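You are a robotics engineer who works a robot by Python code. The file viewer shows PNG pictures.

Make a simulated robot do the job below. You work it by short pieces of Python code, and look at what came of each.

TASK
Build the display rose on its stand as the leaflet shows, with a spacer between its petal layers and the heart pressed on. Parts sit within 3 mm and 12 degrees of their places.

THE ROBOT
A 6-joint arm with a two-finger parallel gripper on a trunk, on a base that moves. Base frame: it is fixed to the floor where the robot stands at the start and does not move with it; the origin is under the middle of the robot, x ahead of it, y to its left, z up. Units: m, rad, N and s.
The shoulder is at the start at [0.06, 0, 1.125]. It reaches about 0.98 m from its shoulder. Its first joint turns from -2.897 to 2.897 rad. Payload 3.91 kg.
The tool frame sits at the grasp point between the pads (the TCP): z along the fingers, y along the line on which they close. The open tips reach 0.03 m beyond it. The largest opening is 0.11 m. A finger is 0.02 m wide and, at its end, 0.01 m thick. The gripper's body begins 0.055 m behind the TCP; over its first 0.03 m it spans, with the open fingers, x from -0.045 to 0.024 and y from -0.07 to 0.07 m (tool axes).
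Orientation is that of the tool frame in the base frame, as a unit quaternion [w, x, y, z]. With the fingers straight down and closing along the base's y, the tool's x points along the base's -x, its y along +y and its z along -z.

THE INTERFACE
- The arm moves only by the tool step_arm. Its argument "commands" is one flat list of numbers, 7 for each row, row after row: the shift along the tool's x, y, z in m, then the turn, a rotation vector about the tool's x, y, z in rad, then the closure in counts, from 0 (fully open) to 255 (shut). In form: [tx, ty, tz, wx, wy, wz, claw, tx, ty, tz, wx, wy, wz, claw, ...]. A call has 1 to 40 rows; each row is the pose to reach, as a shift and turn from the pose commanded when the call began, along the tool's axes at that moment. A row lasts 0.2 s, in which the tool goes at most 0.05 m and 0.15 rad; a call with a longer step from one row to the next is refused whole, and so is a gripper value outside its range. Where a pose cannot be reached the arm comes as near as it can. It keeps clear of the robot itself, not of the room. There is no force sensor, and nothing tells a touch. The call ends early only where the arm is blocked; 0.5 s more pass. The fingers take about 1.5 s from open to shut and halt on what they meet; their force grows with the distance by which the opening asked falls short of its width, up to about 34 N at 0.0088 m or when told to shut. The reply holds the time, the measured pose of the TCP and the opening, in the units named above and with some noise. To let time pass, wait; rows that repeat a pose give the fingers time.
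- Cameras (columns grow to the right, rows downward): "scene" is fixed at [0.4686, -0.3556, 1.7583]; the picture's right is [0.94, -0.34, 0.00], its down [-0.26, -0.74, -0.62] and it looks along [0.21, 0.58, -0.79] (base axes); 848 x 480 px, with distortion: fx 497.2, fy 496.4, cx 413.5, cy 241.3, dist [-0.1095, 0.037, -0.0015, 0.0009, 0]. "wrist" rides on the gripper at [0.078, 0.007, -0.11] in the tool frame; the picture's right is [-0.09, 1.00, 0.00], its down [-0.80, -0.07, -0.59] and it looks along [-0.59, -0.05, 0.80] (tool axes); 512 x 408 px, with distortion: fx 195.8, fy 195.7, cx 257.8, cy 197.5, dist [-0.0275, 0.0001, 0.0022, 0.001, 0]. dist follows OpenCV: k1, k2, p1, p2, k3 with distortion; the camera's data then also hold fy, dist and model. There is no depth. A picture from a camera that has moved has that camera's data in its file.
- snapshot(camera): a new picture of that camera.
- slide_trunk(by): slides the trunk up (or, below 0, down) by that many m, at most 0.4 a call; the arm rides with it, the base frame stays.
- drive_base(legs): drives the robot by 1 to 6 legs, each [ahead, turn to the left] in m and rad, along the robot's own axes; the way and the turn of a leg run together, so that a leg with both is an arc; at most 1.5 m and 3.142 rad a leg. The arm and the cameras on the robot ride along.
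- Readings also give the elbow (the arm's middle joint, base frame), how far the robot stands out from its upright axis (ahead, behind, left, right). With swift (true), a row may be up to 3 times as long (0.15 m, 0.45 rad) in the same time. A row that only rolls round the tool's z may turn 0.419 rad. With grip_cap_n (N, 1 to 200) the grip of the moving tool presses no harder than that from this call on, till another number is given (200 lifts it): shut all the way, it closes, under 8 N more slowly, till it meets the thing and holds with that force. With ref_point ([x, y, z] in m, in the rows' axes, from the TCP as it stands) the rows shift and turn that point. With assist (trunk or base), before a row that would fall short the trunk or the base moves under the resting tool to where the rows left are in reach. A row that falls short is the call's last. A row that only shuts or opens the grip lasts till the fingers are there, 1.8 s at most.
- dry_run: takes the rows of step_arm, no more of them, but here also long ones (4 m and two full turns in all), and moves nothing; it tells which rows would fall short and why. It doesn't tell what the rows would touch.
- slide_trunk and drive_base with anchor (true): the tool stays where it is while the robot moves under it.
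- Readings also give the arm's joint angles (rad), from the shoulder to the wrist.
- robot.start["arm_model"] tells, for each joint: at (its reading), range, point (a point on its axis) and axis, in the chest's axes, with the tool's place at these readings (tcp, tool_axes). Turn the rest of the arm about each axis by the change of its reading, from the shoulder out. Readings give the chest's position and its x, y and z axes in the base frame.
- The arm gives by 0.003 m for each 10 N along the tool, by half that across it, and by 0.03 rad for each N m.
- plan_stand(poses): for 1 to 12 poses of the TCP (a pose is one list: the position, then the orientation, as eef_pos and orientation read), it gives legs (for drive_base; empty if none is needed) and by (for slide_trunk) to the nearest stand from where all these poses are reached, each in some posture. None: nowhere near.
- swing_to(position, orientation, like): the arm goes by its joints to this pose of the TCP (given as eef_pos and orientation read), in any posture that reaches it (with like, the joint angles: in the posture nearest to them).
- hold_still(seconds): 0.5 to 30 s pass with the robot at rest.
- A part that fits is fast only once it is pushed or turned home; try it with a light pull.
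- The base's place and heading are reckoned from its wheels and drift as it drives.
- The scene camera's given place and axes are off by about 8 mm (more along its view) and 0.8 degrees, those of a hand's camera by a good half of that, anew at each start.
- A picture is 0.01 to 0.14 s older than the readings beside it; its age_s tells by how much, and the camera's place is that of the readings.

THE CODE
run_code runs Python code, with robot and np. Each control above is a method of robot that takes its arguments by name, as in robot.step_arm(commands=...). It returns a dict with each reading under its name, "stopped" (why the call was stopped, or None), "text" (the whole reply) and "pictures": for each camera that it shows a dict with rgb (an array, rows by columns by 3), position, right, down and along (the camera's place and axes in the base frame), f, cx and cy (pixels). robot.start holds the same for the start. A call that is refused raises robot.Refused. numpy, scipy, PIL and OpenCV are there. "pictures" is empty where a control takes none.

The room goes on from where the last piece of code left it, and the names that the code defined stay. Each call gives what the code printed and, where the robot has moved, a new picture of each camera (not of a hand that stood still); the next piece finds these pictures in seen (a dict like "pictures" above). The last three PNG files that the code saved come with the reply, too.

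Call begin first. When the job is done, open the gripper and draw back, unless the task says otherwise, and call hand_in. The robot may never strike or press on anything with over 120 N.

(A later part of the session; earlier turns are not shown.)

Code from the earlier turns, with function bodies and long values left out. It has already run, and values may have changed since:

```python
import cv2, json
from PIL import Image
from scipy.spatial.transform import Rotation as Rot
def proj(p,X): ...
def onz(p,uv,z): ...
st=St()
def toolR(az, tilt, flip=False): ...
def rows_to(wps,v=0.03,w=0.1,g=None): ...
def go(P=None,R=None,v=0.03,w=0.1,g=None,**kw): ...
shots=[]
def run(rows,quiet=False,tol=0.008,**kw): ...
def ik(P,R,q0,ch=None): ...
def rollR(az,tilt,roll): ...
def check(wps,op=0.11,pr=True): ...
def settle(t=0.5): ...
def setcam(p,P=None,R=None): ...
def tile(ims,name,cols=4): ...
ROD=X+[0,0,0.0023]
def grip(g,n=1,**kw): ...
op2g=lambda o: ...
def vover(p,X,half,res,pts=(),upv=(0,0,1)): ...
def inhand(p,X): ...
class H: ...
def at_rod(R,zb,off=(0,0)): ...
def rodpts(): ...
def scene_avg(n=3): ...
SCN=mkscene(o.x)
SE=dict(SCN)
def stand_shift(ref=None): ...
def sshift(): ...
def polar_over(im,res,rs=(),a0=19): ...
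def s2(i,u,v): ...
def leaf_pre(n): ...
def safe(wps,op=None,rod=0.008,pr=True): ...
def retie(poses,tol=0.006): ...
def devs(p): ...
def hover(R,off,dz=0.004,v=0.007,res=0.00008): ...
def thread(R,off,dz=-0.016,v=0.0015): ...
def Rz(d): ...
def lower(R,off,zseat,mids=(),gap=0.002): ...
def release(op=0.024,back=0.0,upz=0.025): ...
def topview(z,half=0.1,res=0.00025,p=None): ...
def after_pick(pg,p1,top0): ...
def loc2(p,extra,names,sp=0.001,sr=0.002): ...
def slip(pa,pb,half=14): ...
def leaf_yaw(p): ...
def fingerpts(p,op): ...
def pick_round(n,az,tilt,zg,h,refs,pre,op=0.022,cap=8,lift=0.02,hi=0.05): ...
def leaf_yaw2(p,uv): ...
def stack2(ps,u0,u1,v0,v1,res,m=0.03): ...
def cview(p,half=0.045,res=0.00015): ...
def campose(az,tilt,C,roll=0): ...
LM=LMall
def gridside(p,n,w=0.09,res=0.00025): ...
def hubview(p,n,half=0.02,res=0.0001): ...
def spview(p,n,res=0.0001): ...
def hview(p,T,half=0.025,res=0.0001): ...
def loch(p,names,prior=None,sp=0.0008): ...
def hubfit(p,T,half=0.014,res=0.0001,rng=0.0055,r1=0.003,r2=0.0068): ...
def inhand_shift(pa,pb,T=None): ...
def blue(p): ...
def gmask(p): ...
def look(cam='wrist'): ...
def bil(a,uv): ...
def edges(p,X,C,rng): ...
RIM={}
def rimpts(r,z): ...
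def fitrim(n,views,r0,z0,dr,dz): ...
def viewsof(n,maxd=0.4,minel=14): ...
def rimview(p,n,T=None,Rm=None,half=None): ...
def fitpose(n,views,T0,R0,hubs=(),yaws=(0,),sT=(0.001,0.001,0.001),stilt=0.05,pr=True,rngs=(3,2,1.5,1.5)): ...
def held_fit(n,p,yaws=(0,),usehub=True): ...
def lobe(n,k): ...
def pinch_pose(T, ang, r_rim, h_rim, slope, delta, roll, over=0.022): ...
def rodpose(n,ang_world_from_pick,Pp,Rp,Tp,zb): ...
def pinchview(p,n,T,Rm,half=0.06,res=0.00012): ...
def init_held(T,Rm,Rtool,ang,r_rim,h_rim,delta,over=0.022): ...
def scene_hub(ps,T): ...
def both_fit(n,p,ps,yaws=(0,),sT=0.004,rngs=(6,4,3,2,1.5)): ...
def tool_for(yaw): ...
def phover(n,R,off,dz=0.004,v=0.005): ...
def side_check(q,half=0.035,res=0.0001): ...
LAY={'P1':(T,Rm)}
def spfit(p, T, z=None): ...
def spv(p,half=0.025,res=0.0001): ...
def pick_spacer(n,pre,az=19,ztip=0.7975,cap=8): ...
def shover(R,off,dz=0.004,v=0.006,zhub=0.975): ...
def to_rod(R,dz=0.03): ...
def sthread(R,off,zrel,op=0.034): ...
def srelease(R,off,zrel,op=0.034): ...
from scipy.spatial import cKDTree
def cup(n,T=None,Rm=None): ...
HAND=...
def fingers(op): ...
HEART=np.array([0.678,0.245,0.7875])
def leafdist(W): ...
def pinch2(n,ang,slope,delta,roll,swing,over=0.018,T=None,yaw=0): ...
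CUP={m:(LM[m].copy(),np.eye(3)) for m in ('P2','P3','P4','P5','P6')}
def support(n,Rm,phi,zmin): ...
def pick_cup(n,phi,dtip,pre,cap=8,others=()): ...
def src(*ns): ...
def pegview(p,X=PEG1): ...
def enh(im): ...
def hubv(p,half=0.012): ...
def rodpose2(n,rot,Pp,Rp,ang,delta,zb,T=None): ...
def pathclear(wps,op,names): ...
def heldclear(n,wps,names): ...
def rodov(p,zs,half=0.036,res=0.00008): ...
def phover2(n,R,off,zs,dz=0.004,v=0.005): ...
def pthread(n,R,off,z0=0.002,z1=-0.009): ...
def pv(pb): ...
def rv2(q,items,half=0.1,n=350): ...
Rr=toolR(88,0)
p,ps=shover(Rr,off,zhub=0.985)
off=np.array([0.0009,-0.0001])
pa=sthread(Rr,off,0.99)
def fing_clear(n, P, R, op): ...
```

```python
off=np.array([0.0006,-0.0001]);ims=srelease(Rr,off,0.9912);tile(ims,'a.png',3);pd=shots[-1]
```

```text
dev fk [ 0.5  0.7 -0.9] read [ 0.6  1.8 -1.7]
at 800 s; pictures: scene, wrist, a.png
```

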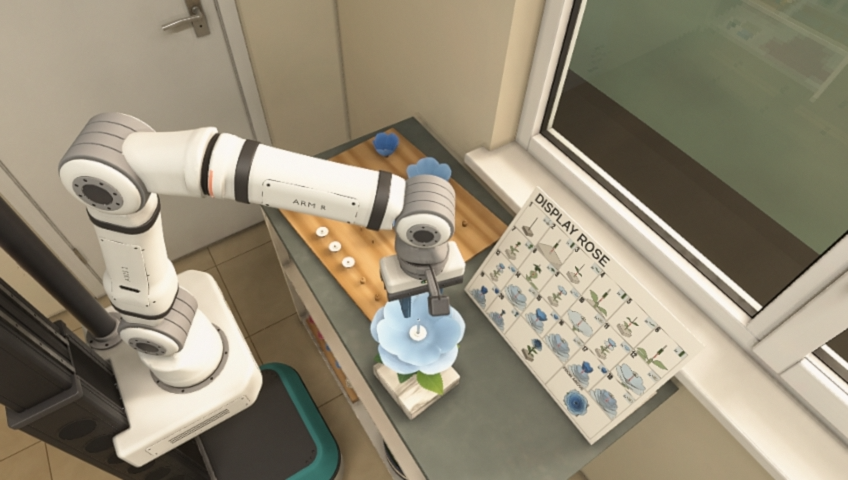

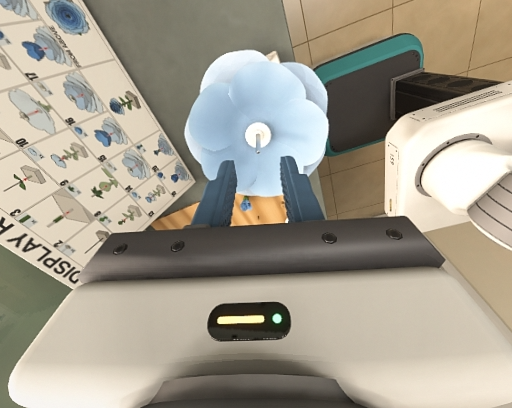

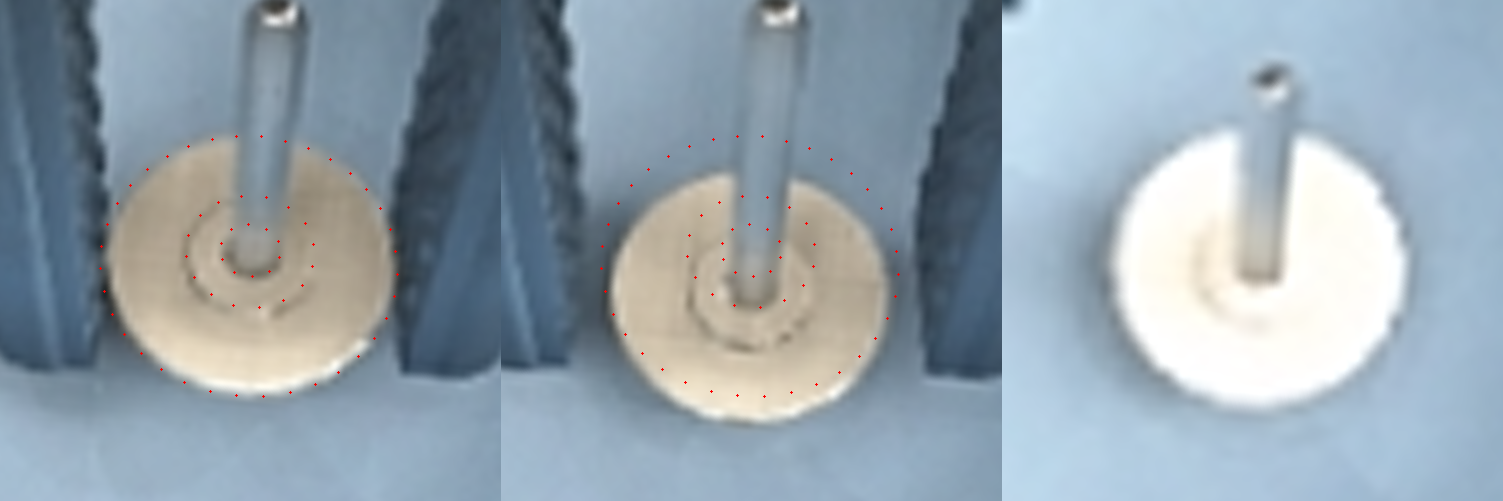

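```python
LM['P5']=CUP['P5'][0].copy()
obs_={m:cKDTree(cup(m,*CUP[m])) for m in ('P4','P5','P6')}
t2=cKDTree(cup('P2',*LAY['P2']))
for ang in (141,145,149):
  for delta in (3,7):
    for roll in (-90,):
        P,R=pinch2('P3',ang,44,delta,roll,0);op=0.032;W=np.vstack([P-R[:,2]*b+np.vstack([HAND,fingers(op)])@R.T for b in (0,0.02,0.04)])
        d={m:t.query(W)[0].min() for m,t in obs_.items()};d['z']=W[:,2].min()-0.7875
        q,e=ik(P,R,[-0.3,0.8,0,1.4,-1.0,1.2,0.3]);Pr,Rq=rodpose2('P3',-72,P,R,ang,delta,0.991);q2,e2=ik(Pr,Rq,q)
        print(ang,delta,roll,{k:round(float(v),3) for k,v in d.items()},q.round(2),round(e,4),q2.round(2),round(e2,4),'P2',t2.query(Pr+fingers(0.009)@Rq.T)[0].min().round(4))
X=RIM['P3'];print(np.c_[np.degrees(np.arctan2(X[:,1],X[:,0])),np.hypot(X[:,0],X[:,1])*1000,X[:,2]*1000][26:47].round(1))
```

```text
141 3 -90 {'P4': 0.093, 'P5': 0.019, 'P6': 0.051, 'z': 0.026} [-0.49  0.89  0.    1.32 -0.91  1.02  0.38] 0.0 [ 0.21  0.35  0.    1.74 -0.73  1.47  0.64] 0.0 P2 0.0024
141 7 -90 {'P4': 0.093, 'P5': 0.026, 'P6': 0.051, 'z': 0.031} [-0.47  0.88  0.    1.3  -0.82  1.    0.3 ] 0.0 [ 0.21  0.35  0.    1.74 -0.73  1.47  0.64] 0.0 P2 0.0028
145 3 -90 {'P4': 0.091, 'P5': 0.028, 'P6': 0.044, 'z': 0.026} [-0.49  0.86  0.    1.39 -0.95  0.95  0.37] 0.0 [ 0.2   0.32  0.    1.79 -0.75  1.42  0.61] 0.0 P2 0.0026
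145 7 -90 {'P4': 0.091, 'P5': 0.033, 'P6': 0.045, 'z': 0.031} [-0.46  0.84  0.    1.37 -0.86  0.94  0.28] 0.0 [ 0.2   0.32  0.    1.79 -0.75  1.42  0.61] 0.0 P2 0.0029
149 3 -90 {'P4': 0.089, 'P5': 0.037, 'P6': 0.037, 'z': 0.026} [-0.48  0.83  0.    1.45 -0.99  0.89  0.36] 0.0 [ 0.19  0.29  0.    1.84 -0.78  1.38  0.58] 0.0 P2 0.003
149 7 -90 {'P4': 0.089, 'P5': 0.041, 'P6': 0.038, 'z': 0.031} [-0.46  0.82  0.    1.42 -0.89  0.87  0.26] 0.0 [ 0.19  0.28  0.    1.84 -0.78  1.38  0.58] 0.0 P2 0.0033
[[ 104.    55.8   30.9]
 [ 108.    53.9   28.4]
 [ 112.    54.6   29.5]
 [ 116.    56.    31.2]
 [ 120.    57.4   32.5]
 [ 124.    58.8   33.7]
 [ 128.    60.1   34.6]
 [ 132.    60.8   35.4]
 [ 136.    60.7   36. ]
 [ 140.    60.3   36.3]
 [ 144.    60.    36.5]
 [ 148.    60.    36.4]
 [ 152.    59.5   36.2]
 [ 156.    58.6   35.9]
 [ 160.    57.2   35.5]
 [ 164.    56.    34.7]
 [ 168.    55.1   33.5]
 [ 172.    54.5   31.8]
 [ 176.    53.6   29.7]
 [ 180.    52.7   26.8]
 [-176.    54.6   28.1]]
at 800 s; pictures: none, as the robot has not moved
```

```python
ANG=145;Pp,Rp=pinch2('P3',ANG,44,6,-90,0,over=0.017);Ppre=Pp-Rp[:,2]*0.04
wps=[([0.62,0.2,1.11],toolR(45,0)),([0.68,0.45,1.02],rollR(-10,15,-45)),(Ppre+[0,0,0.08],Rp),(Ppre+[0,0,0.02],Rp),(Ppre,Rp)]
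safe(wps+[(Pp,Rp)],op=0.034)
m=pathclear(wps[1:],0.034,['P3','P4','P5','P6']) if False else pathclear(wps,0.034,['P3','P4','P5','P6']);assert min(m.values())>0.012
run(rows_to(wps[:-1],0.025,0.07,g=op2g(0.030)),quiet=True);go(Ppre,Rp,v=0.005,quiet=True);settle(1.0);p=setcam(look());x=loch(p,['P3'],devs(p))
Image.fromarray(pinchview(p,'P3',*CUP['P3'],0.08,0.0002)).save('a.png');T_,R_=fitpose('P3',[p],*CUP['P3'])
```

```text
{'body_rod': 0.121, 'body_z': 0.863, 'fing_rod': 0.04, 'fing_z': 0.814, 'arm_rod': 0.212, 'dq': np.float64(0.15), 'err': np.float64(0.0), 'j6': np.float64(0.94)} [-0.47  0.85  0.    1.37 -0.88  0.94  0.3 ]
{'P3': 0.026, 'P4': 0.099, 'P5': 0.049, 'P6': 0.046, 'heart': 0.195, 'rose': 0.039, 'leaf': 0.243}
dev fk [-0.3  0.9  0.7] read [-1.6  0.9 -0.6]
loch [-1.5  0.7 -0.9  0.3  0.9 -0.3] [ 0.5 -0.3] hub in tool [ -0.4 -17.  121.5] [243.44 133.95]
P3 T [0.8329 0.5081 0.8053] yaw 0.2 axis deg [-0.2  0.3] n 68 rms 0.38
at 809 s; pictures: scene, wrist, a.png
```

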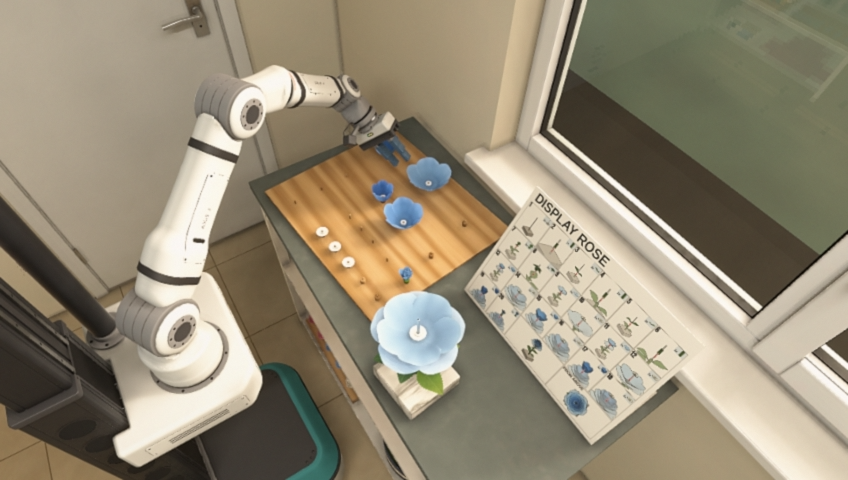

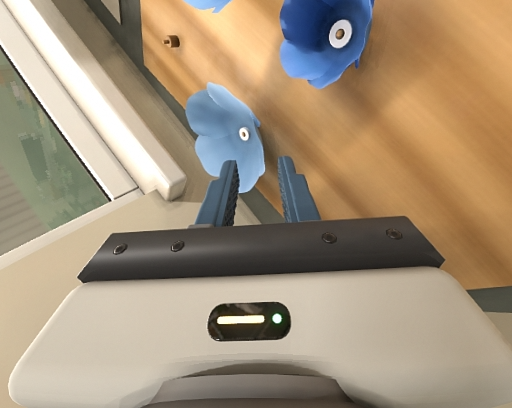

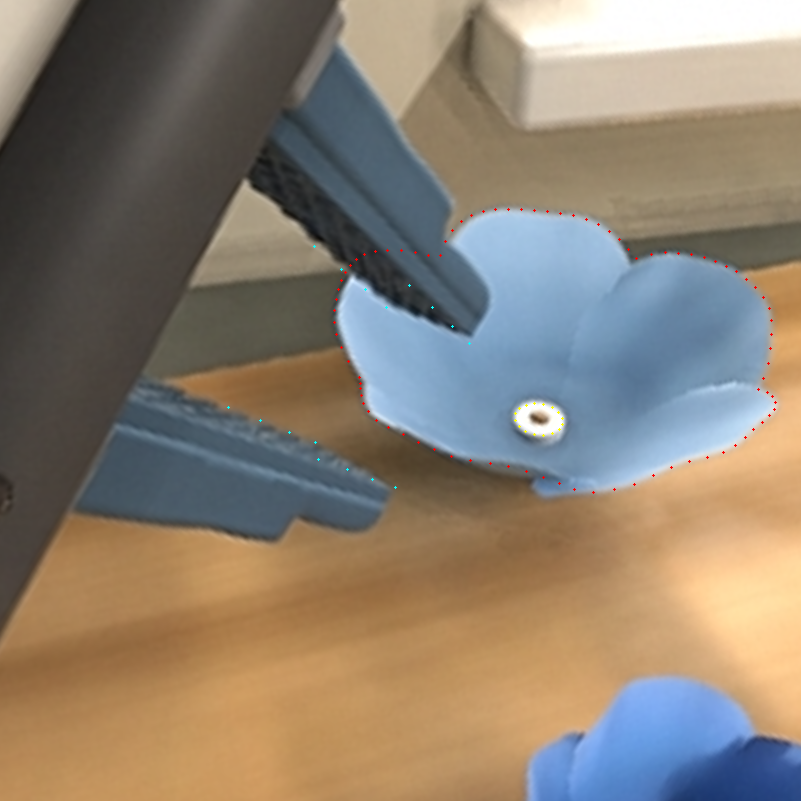

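```python
Pp2=Pp-x[:3]*0.8
go(Pp2,Rp,v=0.004,quiet=True);settle(0.8);p=setcam(look());x=loch(p,['P3'],devs(p));ims=[pinchview(p,'P3',*CUP['P3'],0.07,0.00025)]
T_,R_=fitpose('P3',[p],*CUP['P3']);assert np.abs(R_[:2,2]).max()<0.03
pg=p;H.top=(CUP['P3'][0]-p['tP'])@p['tR'];H.R=p['tR'].T@CUP['P3'][1];H.ax=H.R[:,2].copy();H.h=0.0055
for op in (0.016,0.011,0.007):
    run([(st.P,st.R,op2g(op))],quiet=True,grip_cap_n=7);settle(1.0);p=look();setcam(p,pg['tP'],pg['tR']);print(op,st.last['opening'])
    ims.append(pinchview(p,'P3',*CUP['P3'],0.07,0.00025));held_fit('P3',p)
tile(ims,'a.png',2)
```

```text
dev fk [-0.7  1.6 -1. ] read [-1.   2.8 -1. ]
loch [-1.3  1.3 -1.6  0.2  0.5 -0.2] [ 0.3 -0.2] hub in tool [  0.6 -16.1  80.9] [241.79 146.01]
P3 T [0.8329 0.5082 0.805 ] yaw 0.3 axis deg [0.1 0.2] n 64 rms 0.37
0.016 0.0184
P3 T [0.8333 0.5085 0.8052] yaw 0.4 axis deg [-0.  -0.2] n 56 rms 0.33
in hand [  0.1 -16.3  81.3] [ 0.0038 -0.6437 -0.7653]
0.011 0.0112
P3 T [0.8334 0.5079 0.8051] yaw 0.3 axis deg [ 0.8 -0.9] n 53 rms 0.31
in hand [  0.5 -16.6  81.6] [ 0.0042 -0.6582 -0.7528]
0.007 0.0092
P3 T [0.8336 0.5079 0.8052] yaw 0.4 axis deg [ 1.8 -1.6] n 53 rms 0.32
in hand [  0.4 -16.7  81.6] [ 0.0054 -0.674  -0.7387]
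at 819 s; pictures: scene, wrist, a.png
```

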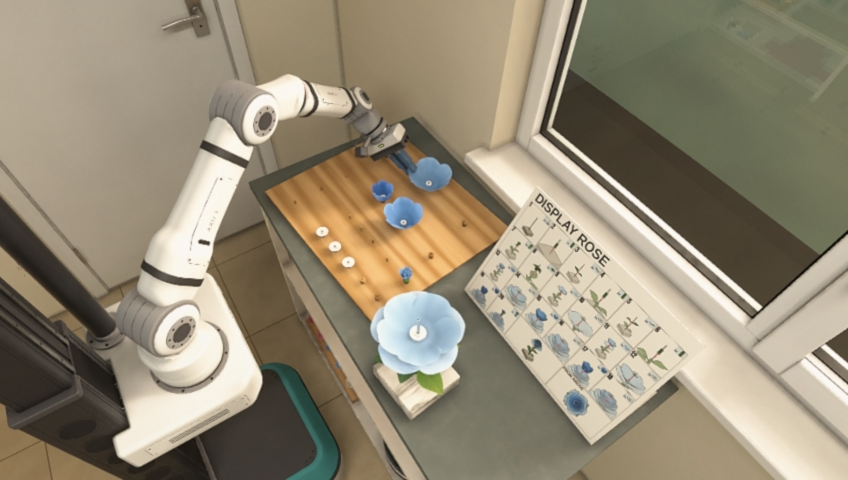

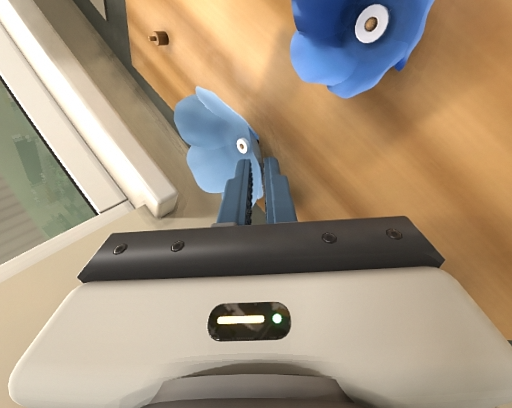

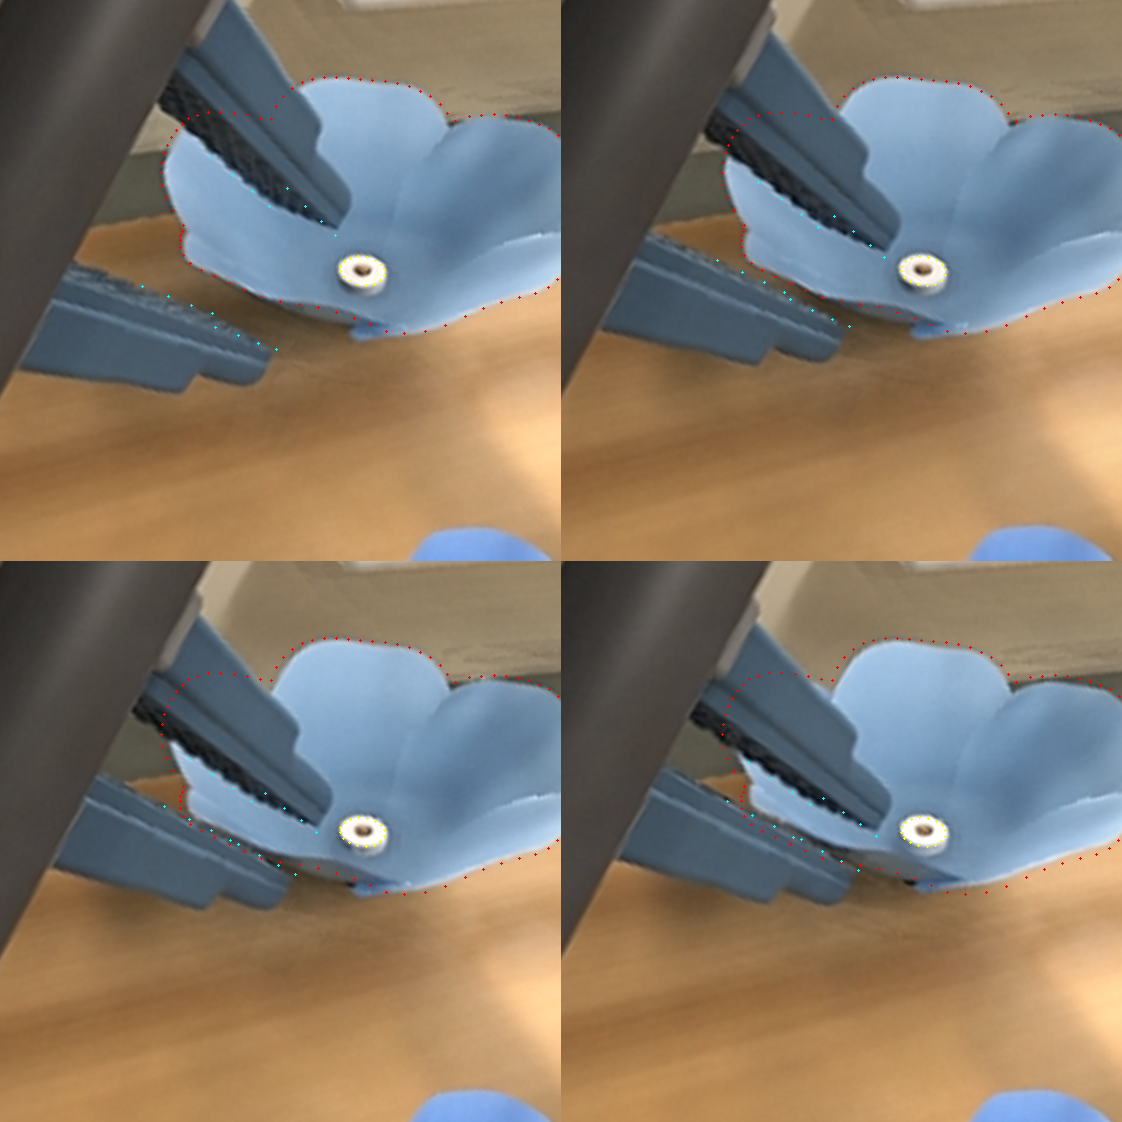

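```python
run([(st.P,st.R,op2g(0.003))],quiet=True,grip_cap_n=7);settle(1.0);p=look();setcam(p,pg['tP'],pg['tR']);held_fit('P3',p);print(st.last['opening'])
grip(255,grip_cap_n=15);settle(1.0);p1=setcam(look());print(st.last['opening']);a1=held_fit('P3',p1)
go(st.P+[0,0,0.012],v=0.002,quiet=True);settle(1.0);p2=setcam(look());print(st.last['opening']);a2=held_fit('P3',p2)
go(st.P+[0,0,0.025],v=0.005,quiet=True);settle(2.0);p3=setcam(look());print(st.last['opening']);a3=held_fit('P3',p3)
tile([a1,a2,a3],'a.png',3)
```

```text
P3 T [0.8333 0.5096 0.8076] yaw -7.1 axis deg [ 1.8 -2.9] n 13 rms 0.76
in hand [ -0.8 -17.3  79. ] [ 0.0246 -0.683  -0.73  ]
0.0038
0.0032
P3 T [0.8335 0.5085 0.8101] yaw -6.2 axis deg [ 1.9 -1.9] n 12 rms 0.76
in hand [ -0.4 -17.1  77.7] [ 0.0078 -0.6771 -0.7358]
0.0032
P3 T [0.8324 0.5087 0.823 ] yaw -5.3 axis deg [ 2.2 -1.9] n 13 rms 0.72
in hand [  0.1 -17.   76.4] [ 0.0052 -0.6809 -0.7323]
0.0032
P3 T [0.8277 0.5092 0.8519] yaw -1.5 axis deg [2.7 1.8] n 22 rms 0.81
in hand [  2.4 -16.3  70.7] [-0.0525 -0.6583 -0.7509]
at 829 s; pictures: scene, wrist, a.png
```

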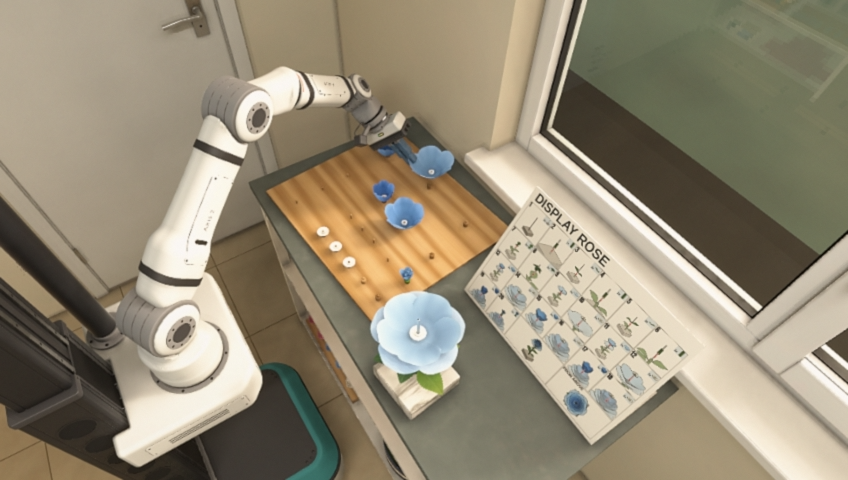

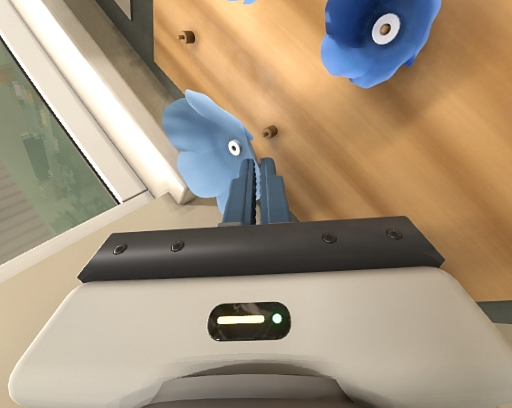

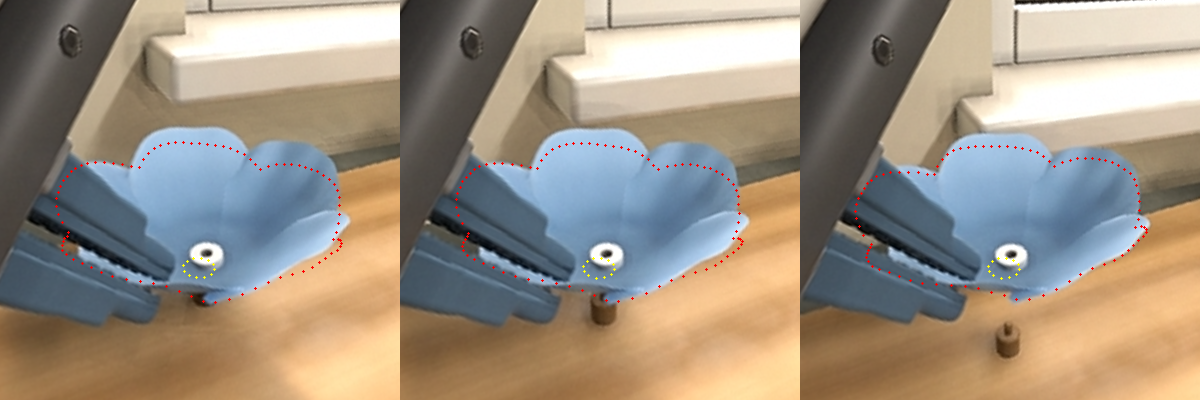

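```python
H0top=(CUP['P3'][0]-pg['tP'])@pg['tR'];H0R=pg['tR'].T@CUP['P3'][1];piv=np.array([0,0.0,0.02])
best=[]
for th in np.arange(0,26,2):
  for dy in (-0.006,-0.004,-0.002,0,0.002):
    for dz in (-0.004,-0.002,0,0.002):
        Rx=Rot.from_euler('x',th,degrees=True).as_matrix();T=inhand(p3,piv+Rx@(H0top-piv)+[0,dy,dz]);Rm=p3['tR']@Rx@H0R
        X=RIM['P3']@Rm.T+T;E,nrm,good=edges(p3,X,T,3.0);e=np.sum((E-proj(p3,X))*nrm,1);best.append((np.sum(np.exp(-e[good]**2/(2*1.2**2))),th,dy,dz))
best.sort(reverse=True);print(best[:4]);_,th,dy,dz=best[0]
Rx=Rot.from_euler('x',th,degrees=True).as_matrix();H.top=piv+Rx@(H0top-piv)+[0,dy,dz];H.R=Rx@H0R
a=held_fit('P3',p3);a=held_fit('P3',p3);ps3=scene_avg()
print(len(shots),[(q['id'],q['cam']) for q in shots[-3:]])
def pshift(a,b,box):
    x0,y0,x1,y1=box;f=lambda im:im[y0:y1,x0:x1].astype(np.float32).mean(2)
    w=np.eye(2,3,dtype=np.float32);cc,w=cv2.findTransformECC(f(a),f(b),w,cv2.MOTION_TRANSLATION,(3,100,1e-5),None,3);return round(cc,3),w[:,2].round(2)
for nme,box in (('s345',(312,222,358,270)),('P4',(382,200,425,232)),('heart',(396,264,416,286)),('P2peg',(455,215,475,235)),('corner',(485,215,510,245)),('left corner',(262,180,290,205)),('leaflet',(540,230,620,320)),('stand',(385,385,460,420))):
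    print(nme,pshift(ps['rgb'] if False else seen_prev['rgb'] if False else PSREF if False else ps['rgb'],ps3['rgb'],box))
Image.fromarray(a).save('a.png')
tile([cv2.resize(q['rgb'][110:330,250:520],None,fx=3,fy=3,interpolation=cv2.INTER_CUBIC) for q in (ps,ps3)],'b.png',2)
```

```text
[(np.float64(43.3845577085482), np.int64(2), -0.006, -0.004), (np.float64(42.18501765718269), np.int64(2), -0.006, -0.002), (np.float64(39.15278794234615), np.int64(4), -0.004, 0), (np.float64(38.057250706735076), np.int64(4), -0.004, -0.002)]
P3 T [0.8385 0.5044 0.8509] yaw 0.8 axis deg [-2.4  2.2] n 52 rms 0.35
in hand [  0.1 -24.5  78.9] [-0.0079 -0.5989 -0.8008]
P3 T [0.8387 0.5044 0.8508] yaw 0.8 axis deg [-2.4  2.2] n 52 rms 0.36
in hand [  0.  -24.5  79.1] [-0.0077 -0.5978 -0.8016]
252 [(249, 'wrist'), (250, 'wrist'), (251, 'wrist')]
s345 (0.881, array([ 0.58, -0.1 ], dtype=float32))
P4 (0.537, array([-6.54, -5.86], dtype=float32))
Traceback (most recent call last):
  File "code133", line 16, in <module>
    print(nme,pshift(ps['rgb'] if False else seen_prev['rgb'] if False else PSREF if False else ps['rgb'],ps3['rgb'],box))
              ~~~~~~^^^^^^^^^^^^^^^^^^^^^^^^^^^^^^^^^^^^^^^^^^^^^^^^^^^^^^^^^^^^^^^^^^^^^^^^^^^^^^^^^^^^^^^^^^^^^^^^^^^^^
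  File "code133", line 14, in pshift
    w=np.eye(2,3,dtype=np.float32);cc,w=cv2.findTransformECC(f(a),f(b),w,cv2.MOTION_TRANSLATION,(3,100,1e-5),None,3);return round(cc,3),w[:,2].round(2)
                                        ~~~~~~~~~~~~~~~~~~~~^^^^^^^^^^^^^^^^^^^^^^^^^^^^^^^^^^^^^^^^^^^^^^^^^^^^^^^^
cv2.error: OpenCV(4.12.0) /io/opencv/modules/video/src/ecc.cpp:589: error: (-7:Iterations do not converge) The algorithm stopped before its convergence. The correlation is going to be minimized. Images may be uncorrelated or non-overlapped in function 'findTransformECC'
at 829 s; pictures: none, as the robot has not moved
```

```python
cands=[(k,v) for k,v in list(globals().items()) if isinstance(v,dict) and isinstance(v.get('rgb'),np.ndarray) and v['rgb'].shape[1]==848]
print([k for k,_ in cands],[q['id'] for q in shots if q['cam']=='scene'])
S0=robot.start['pictures']['scene']['rgb']
for nme,box in (('s345',(312,222,358,270)),('P4',(382,200,425,232)),('P6',(370,178,396,204)),('heart',(396,264,416,286)),('corner',(488,215,510,245)),('left corner',(262,180,290,205)),('leaflet',(540,230,620,320)),('sill',(460,140,500,175))):
    for k,ref in (('start',S0),('SE',SE['rgb'])):
        try: print(nme,k,pshift(ref,ps3['rgb'],box))
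        except Exception as e: print(nme,k,'fail')
Image.fromarray(a).save('a.png')
tile([cv2.resize(q[110:330,250:520],None,fx=3,fy=3,interpolation=cv2.INTER_CUBIC) for q in (SE['rgb'],ps3['rgb'])],'b.png',2)
```

```text
['S0', 'SA', 'SCN', 'SE', 'ps', 'ps3'] [39, 40, 41, 42, 43, 44, 61]
s345 start (0.993, array([0.63, 0.02], dtype=float32))
s345 SE (0.236, array([9.96, 3.6 ], dtype=float32))
P4 start (0.922, array([0.63, 0.17], dtype=float32))
P4 SE (0.934, array([0.66, 0.14], dtype=float32))
P6 start (0.77, array([0.67, 0.37], dtype=float32))
P6 SE (0.57, array([0.69, 0.91], dtype=float32))
heart start (0.773, array([0.78, 0.16], dtype=float32))
heart SE (0.774, array([0.82, 0.06], dtype=float32))
corner start (0.927, array([ 0.01, -0.23], dtype=float32))
corner SE (0.926, array([ 0.03, -0.22], dtype=float32))
left corner start fail
left corner SE (0.299, array([ 2.16, -4.37], dtype=float32))
leaflet start (1.0, array([-0.01, -0.  ], dtype=float32))
leaflet SE (1.0, array([-0.,  0.], dtype=float32))
sill start (0.998, array([ 0.05, -0.04], dtype=float32))
sill SE (0.998, array([ 0.04, -0.02], dtype=float32))
at 829 s; pictures: a.png, b.png
```

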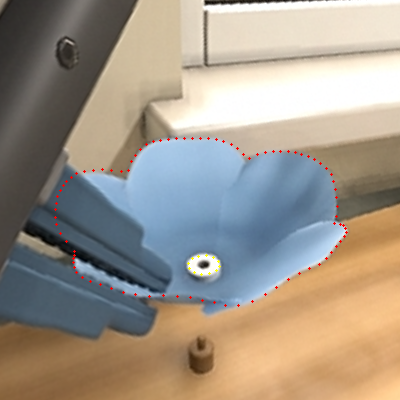

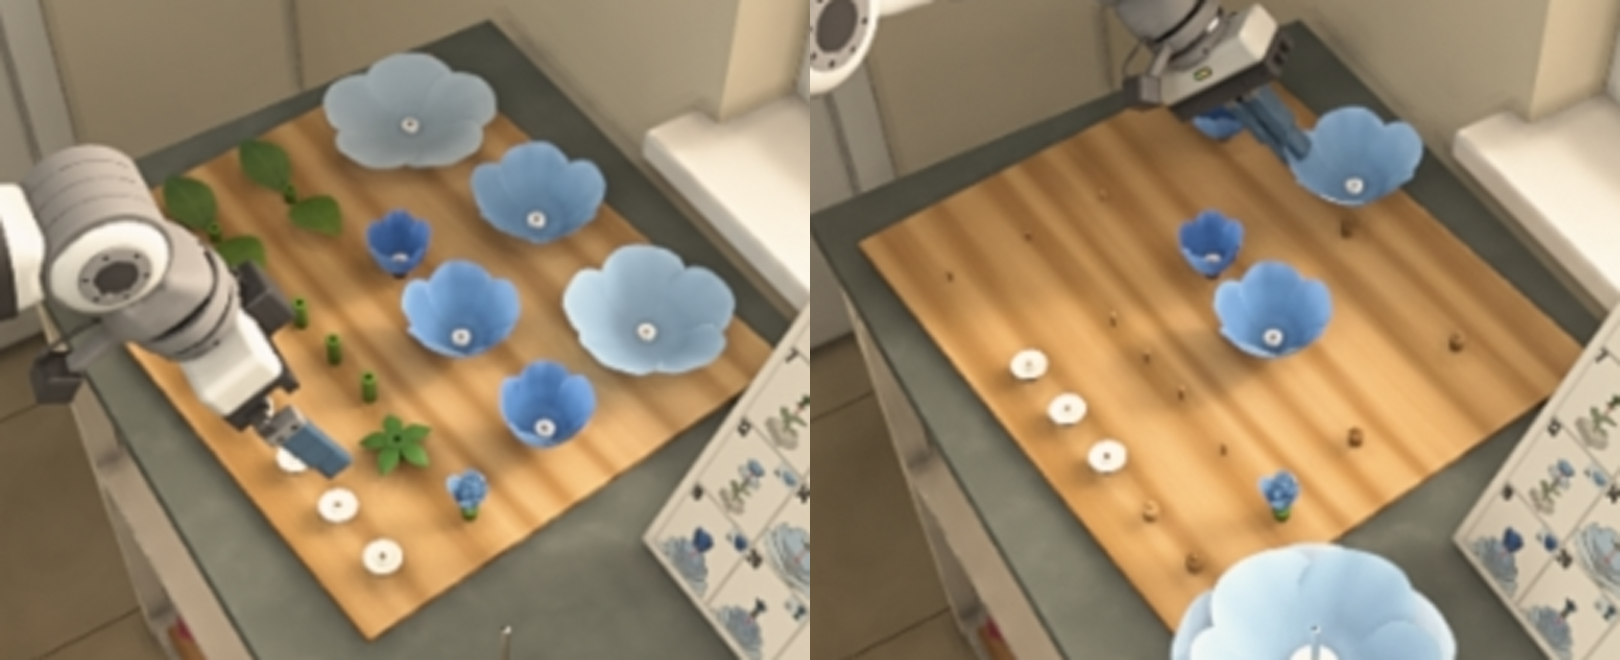

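```python
LM.pop('P3')
uv=proj(SCN,LM['P4'])[0];dB=onz(SCN,uv+[0.66,0.1],LM['P4'][2])-LM['P4'];print(dB*1000)
for k in LM: LM[k]=LM[k]+dB
for k in ('P4','P5','P6'): CUP[k]=(CUP[k][0]+dB,CUP[k][1])
HEART=HEART+dB
Rr=tool_for(-72)
wps=[(st.P+[-0.005,0,0.08],tool_for(0)),([0.68,0.45,1.05],tool_for(-20)),([0.63,0.25,1.14],tool_for(-55)),(at_rod(Rr,ROD[2]+0.055),Rr),(at_rod(Rr,ROD[2]+0.03),Rr)]
check(wps+[(at_rod(Rr,0.99),Rr)],0.003);safe(wps)
m=pathclear(wps,0.003,['P4','P5','P6']);m2=heldclear('P3',wps,['P4','P5','P6']);assert min(m.values())>0.015 and min(m2.values())>0.015
run(rows_to(wps,0.015,0.05),quiet=True);settle(1.0);p=setcam(look());devs(p);ps=scene_avg()
a=held_fit('P3',p);Image.fromarray(rodov(p,0.989)).save('b.png')
T=inhand(p,H.top);X,X2,r=scene_hub(ps,T);print('scene hub - model',((X-T)*1000).round(1),((X2-T)*1000).round(1))
tile([a,rimview(ps,'P3',T,p['tR']@H.R)],'a.png',2)
```

```text
[ 1.4439 -0.8246  0.    ]
{'body_rod': 0.102, 'body_z': 0.929, 'fing_rod': 0.036, 'fing_z': 0.889, 'arm_rod': 0.197, 'dq': np.float64(0.06), 'err': np.float64(0.0), 'j6': np.float64(1.02)} [ 0.25  0.27  0.    1.78 -0.63  1.35  0.53]
{'body_rod': 0.163, 'body_z': 0.929, 'fing_rod': 0.078, 'fing_z': 0.889, 'arm_rod': 0.253, 'dq': np.float64(0.06), 'err': np.float64(0.0), 'j6': np.float64(1.02)} [ 0.25  0.22  0.    1.64 -0.61  1.51  0.42]
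{'P4': 0.099, 'P5': 0.078, 'P6': 0.07, 'heart': 0.234, 'rose': 0.076, 'leaf': 0.264}
held {'P4': 0.072, 'P5': 0.094, 'P6': 0.071, 'heart': 0.191, 'rose': 0.033, 'leaf': 0.197}
dev fk [ 1.1 -0.1 -0.2] read [ 0.1  0.5 -0.3]
P3 T [0.6209 0.0181 1.0723] yaw -71.7 axis deg [0.2 0.3] n 48 rms 0.47
in hand [  0.7 -24.1  77.1] [-0.0091 -0.5933 -0.8049]
scene hub - model [-0.6 -1.7 -0. ] [-0.1 -1.3 -0. ]
at 840 s; pictures: scene, wrist, b.png, a.png
```

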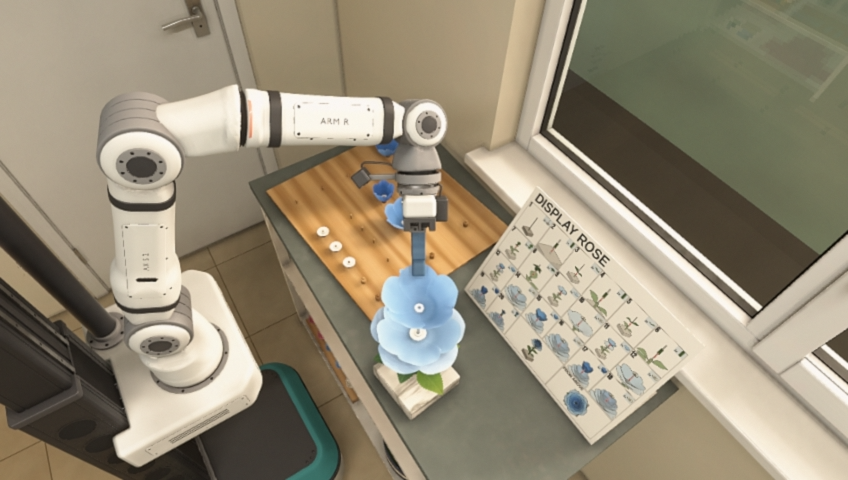

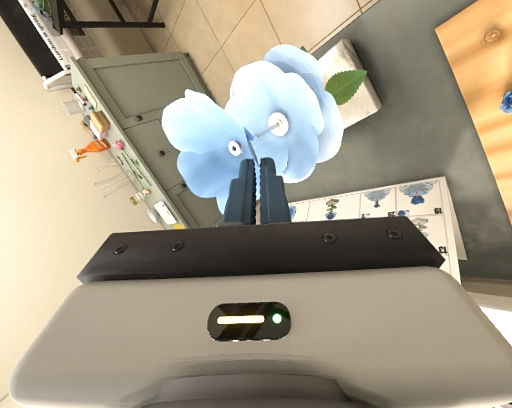

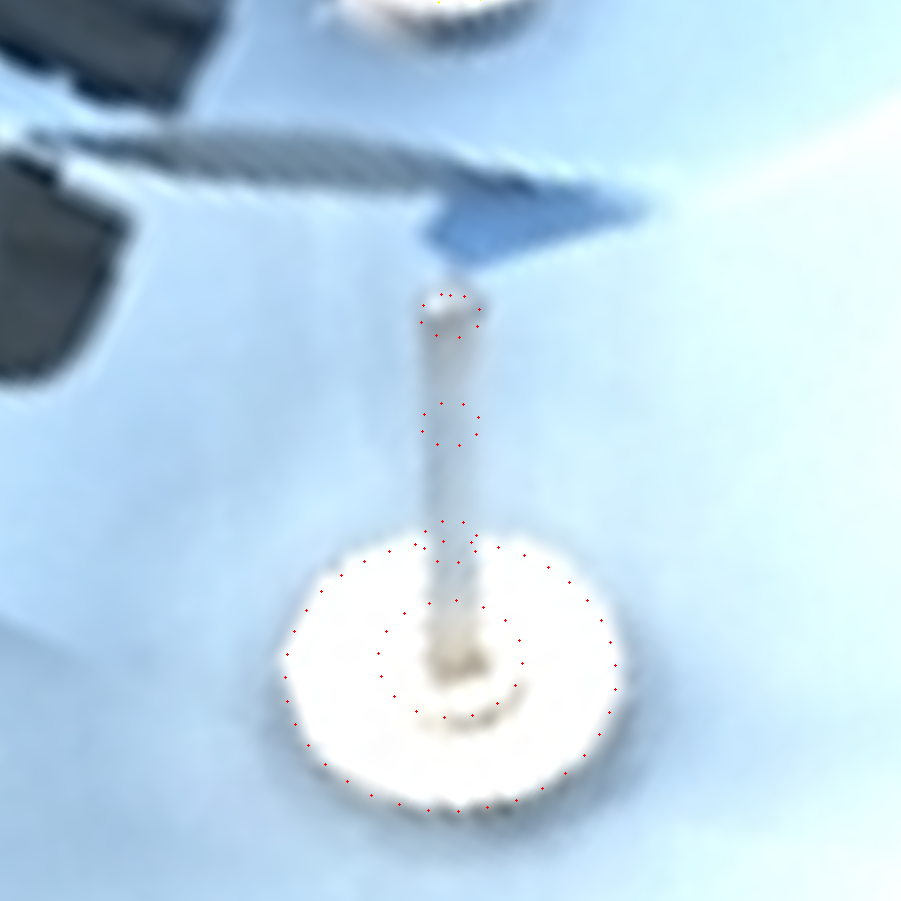

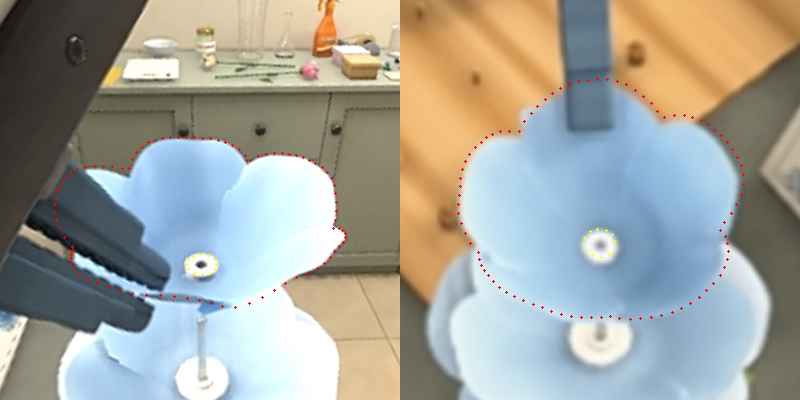

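```python
H.top=np.array([0.0004,-0.0243,0.078]);Rr=tool_for(-72);off=np.zeros(2)
p,ps=phover2('P3',Rr,off,0.989)
```

```text
dev fk [ 1.  -0.6  0. ] read [ 0.7 -0.1 -0.9]
scene hub - rod mm [-0.9 -0.4  0. ] [-0.6  0.2  0. ]
wrist hub - rod [0.2 0.  0. ] tri - rod [-0.2  0.2  0.1] [0.0004, 0.0004]
at 843 s; pictures: scene, wrist, a.png
```

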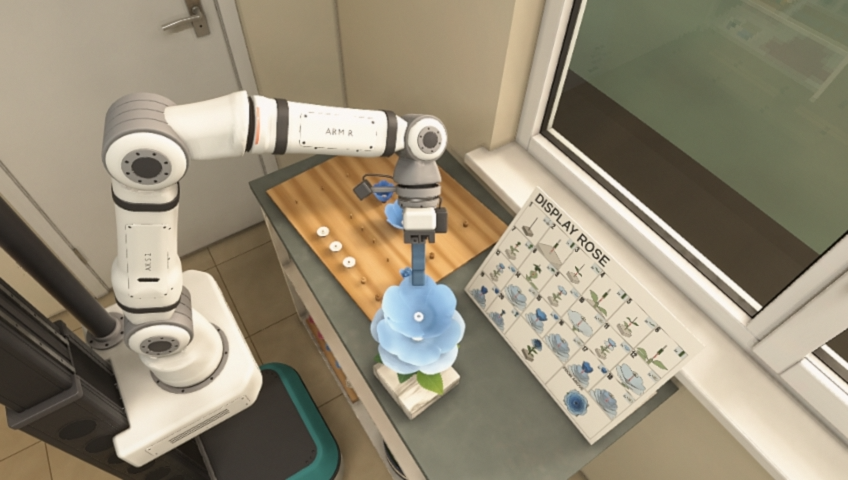

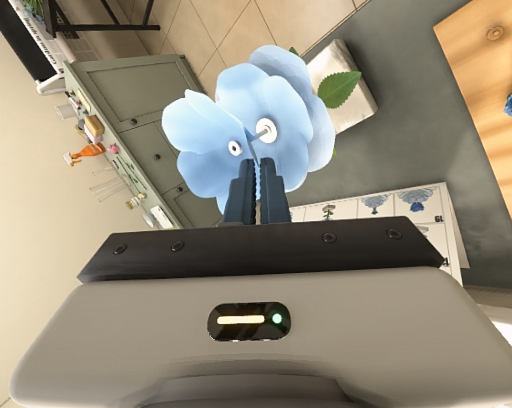

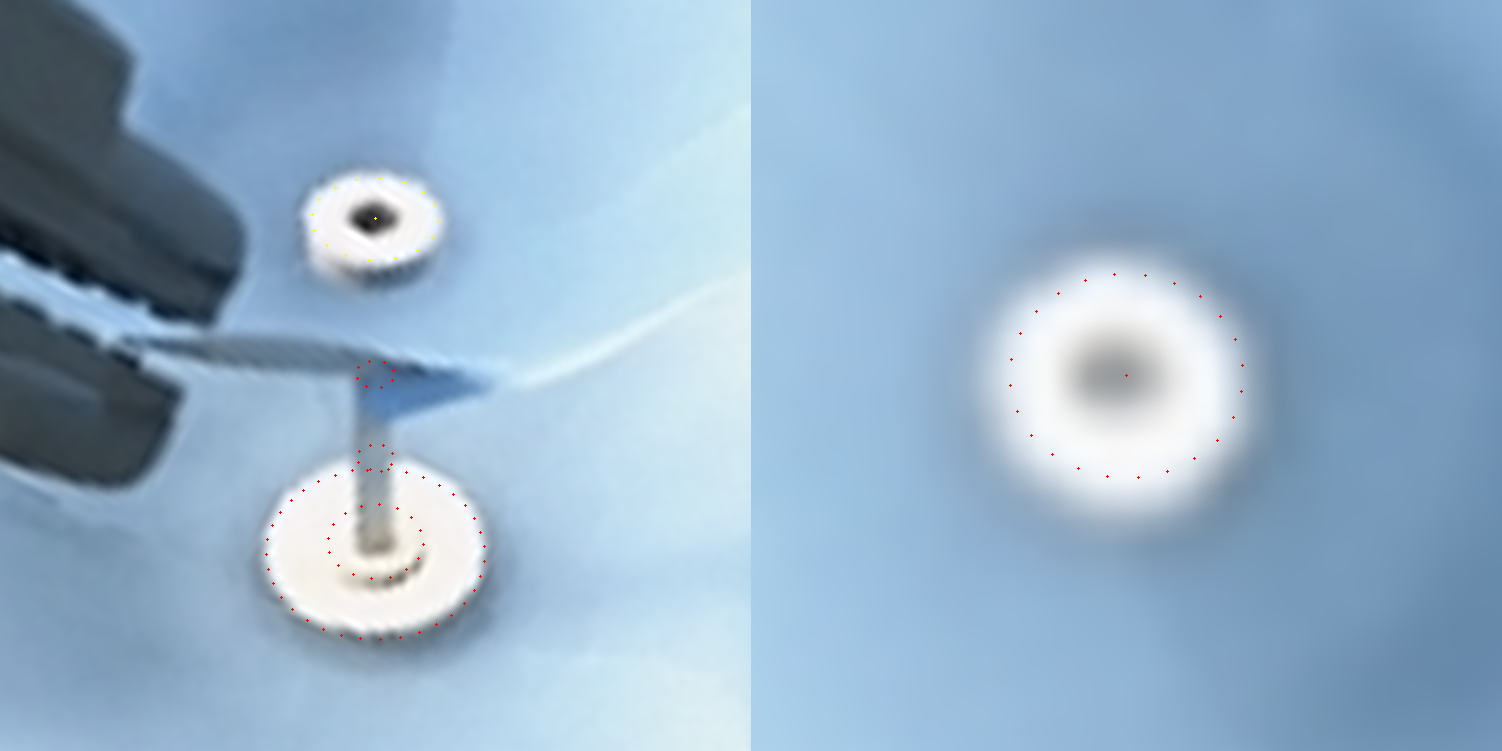

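```python
off=np.array([0.0004,-0.0001]);pb=pthread('P3',Rr,off)
def above(n,W,ex=None):
    # smallest height of points W above layer n's model surface (points over the layer only)
    T,Rm=LAY[n];L=(W-T)@Rm;X=RIM[n];a=np.arctan2(L[:,1],L[:,0]);aa=np.unwrap(np.arctan2(X[:,1],X[:,0]))
    rr=np.interp(a,aa,np.hypot(X[:,0],X[:,1]),period=2*np.pi);hh=np.interp(a,aa,X[:,2],period=2*np.pi);r=np.hypot(L[:,0],L[:,1]);m=r<rr+0.001
    if not m.any(): return 9
    ex=ex or (1.6 if n in('P1','P2','P3') else 2.3)
    return float((L[m,2]-(-0.0045+(hh[m]+0.0045)*(r[m]/rr[m])**ex)).min())
for z in (0.990,0.992,0.995):
    print(z,[round(above('P2',at_rod(Rr,z,off)+fingers(op)@Rr.T,1.4),4) for op in (0.003,0.007,0.010)])
```

```text
dev fk [ 1.  -0.8 -0.4] read [ 1.1  0.1 -0.1]
[(0.84, [0.06, 1.67]), (1.0, [0.11, 0.03]), (0.99, [-0.16, 0.11])] 0.0032
0.99 [0.0053, 0.0031, 0.0014]
0.992 [0.0073, 0.0051, 0.0034]
0.995 [0.0103, 0.0081, 0.0064]
at 847 s; pictures: scene, wrist, a.png
```

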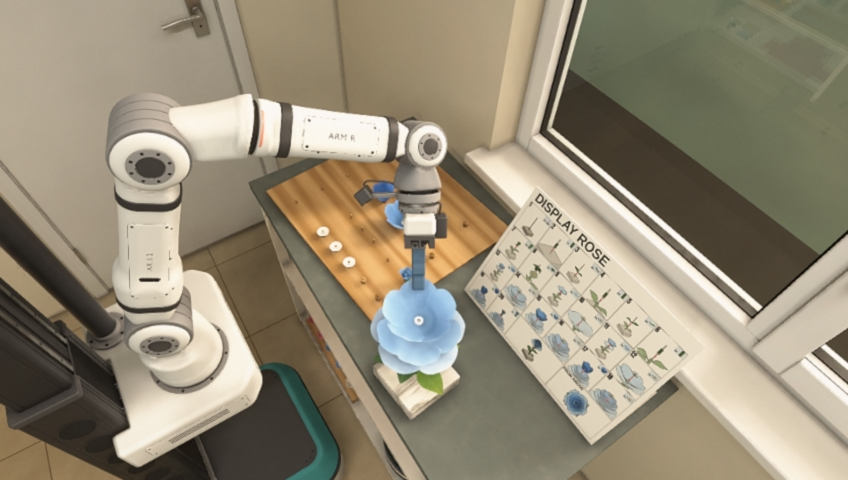

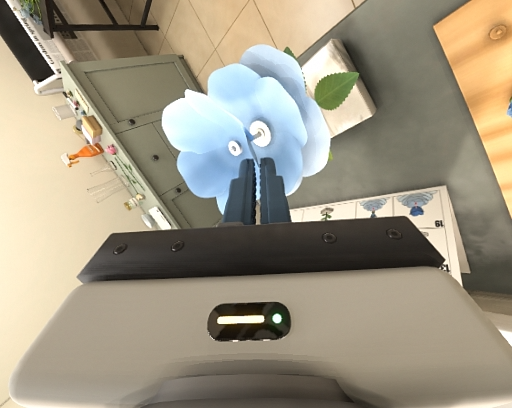

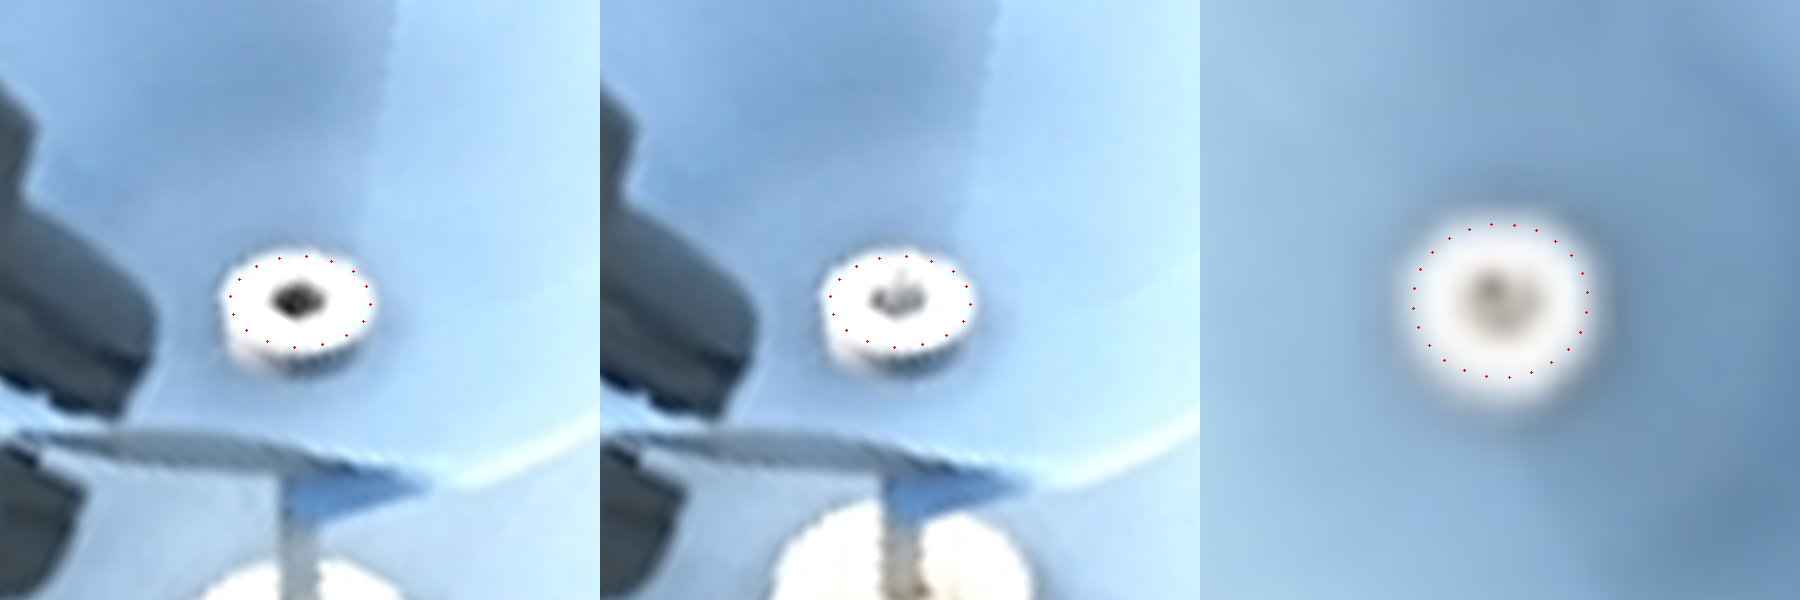

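```python
off=np.array([0.0001,0.0])
def pv(pb,zc=1.0): return vover(pb,np.r_[ROD[:2],zc]-pb['tR'][:,2]*0.02,0.06,0.0002,[rodpts()])[:600,:600]
go(at_rod(Rr,0.998,off),v=0.003,quiet=True);go(at_rod(Rr,0.9915,off),v=0.0015,quiet=True);settle();pb=setcam(look());devs(pb)
grip(op2g(0.0088));settle(0.8);pc=setcam(look());print(st.last['opening'])
safe([(st.P-Rr[:,2]*0.045,Rr)])
go(st.P-Rr[:,2]*0.024,v=0.002,quiet=True);go(st.P-Rr[:,2]*0.02+[0,0,0.005],v=0.005,quiet=True);settle();pd=setcam(look())
tile([pv(pb),pv(pc),pv(pd)],'a.png',3);ps=scene_avg()
LAY['P3']=(np.r_[ROD[:2],0.9947],Rz(-72));T,Rm=fitpose('P3',[ps,pd],*LAY['P3'],yaws=np.arange(-10,11,2),sT=(0.0005,0.0005,0.002),stilt=0.01)
tile([rv2(q,[('P3',(T,Rm)),('P2',LAY['P2'])]) for q in (ps,pd)],'b.png',2)
```

```text
dev fk [ 1.4 -0.  -0.9] read [ 0.9  0.7 -2.2]
0.0087
{'body_rod': 0.125, 'body_z': 1.073, 'fing_rod': 0.048, 'fing_z': 1.028, 'arm_rod': 0.219, 'dq': np.float64(0.05), 'err': np.float64(0.0), 'j6': np.float64(1.41)} [ 0.2   0.27  0.    1.68 -0.6   1.46  0.51]
P3 T [0.621  0.016  0.9952] yaw -72.5 axis deg [0.1 0.2] n 45 rms 0.47
at 857 s; pictures: scene, wrist, a.png, b.png
```

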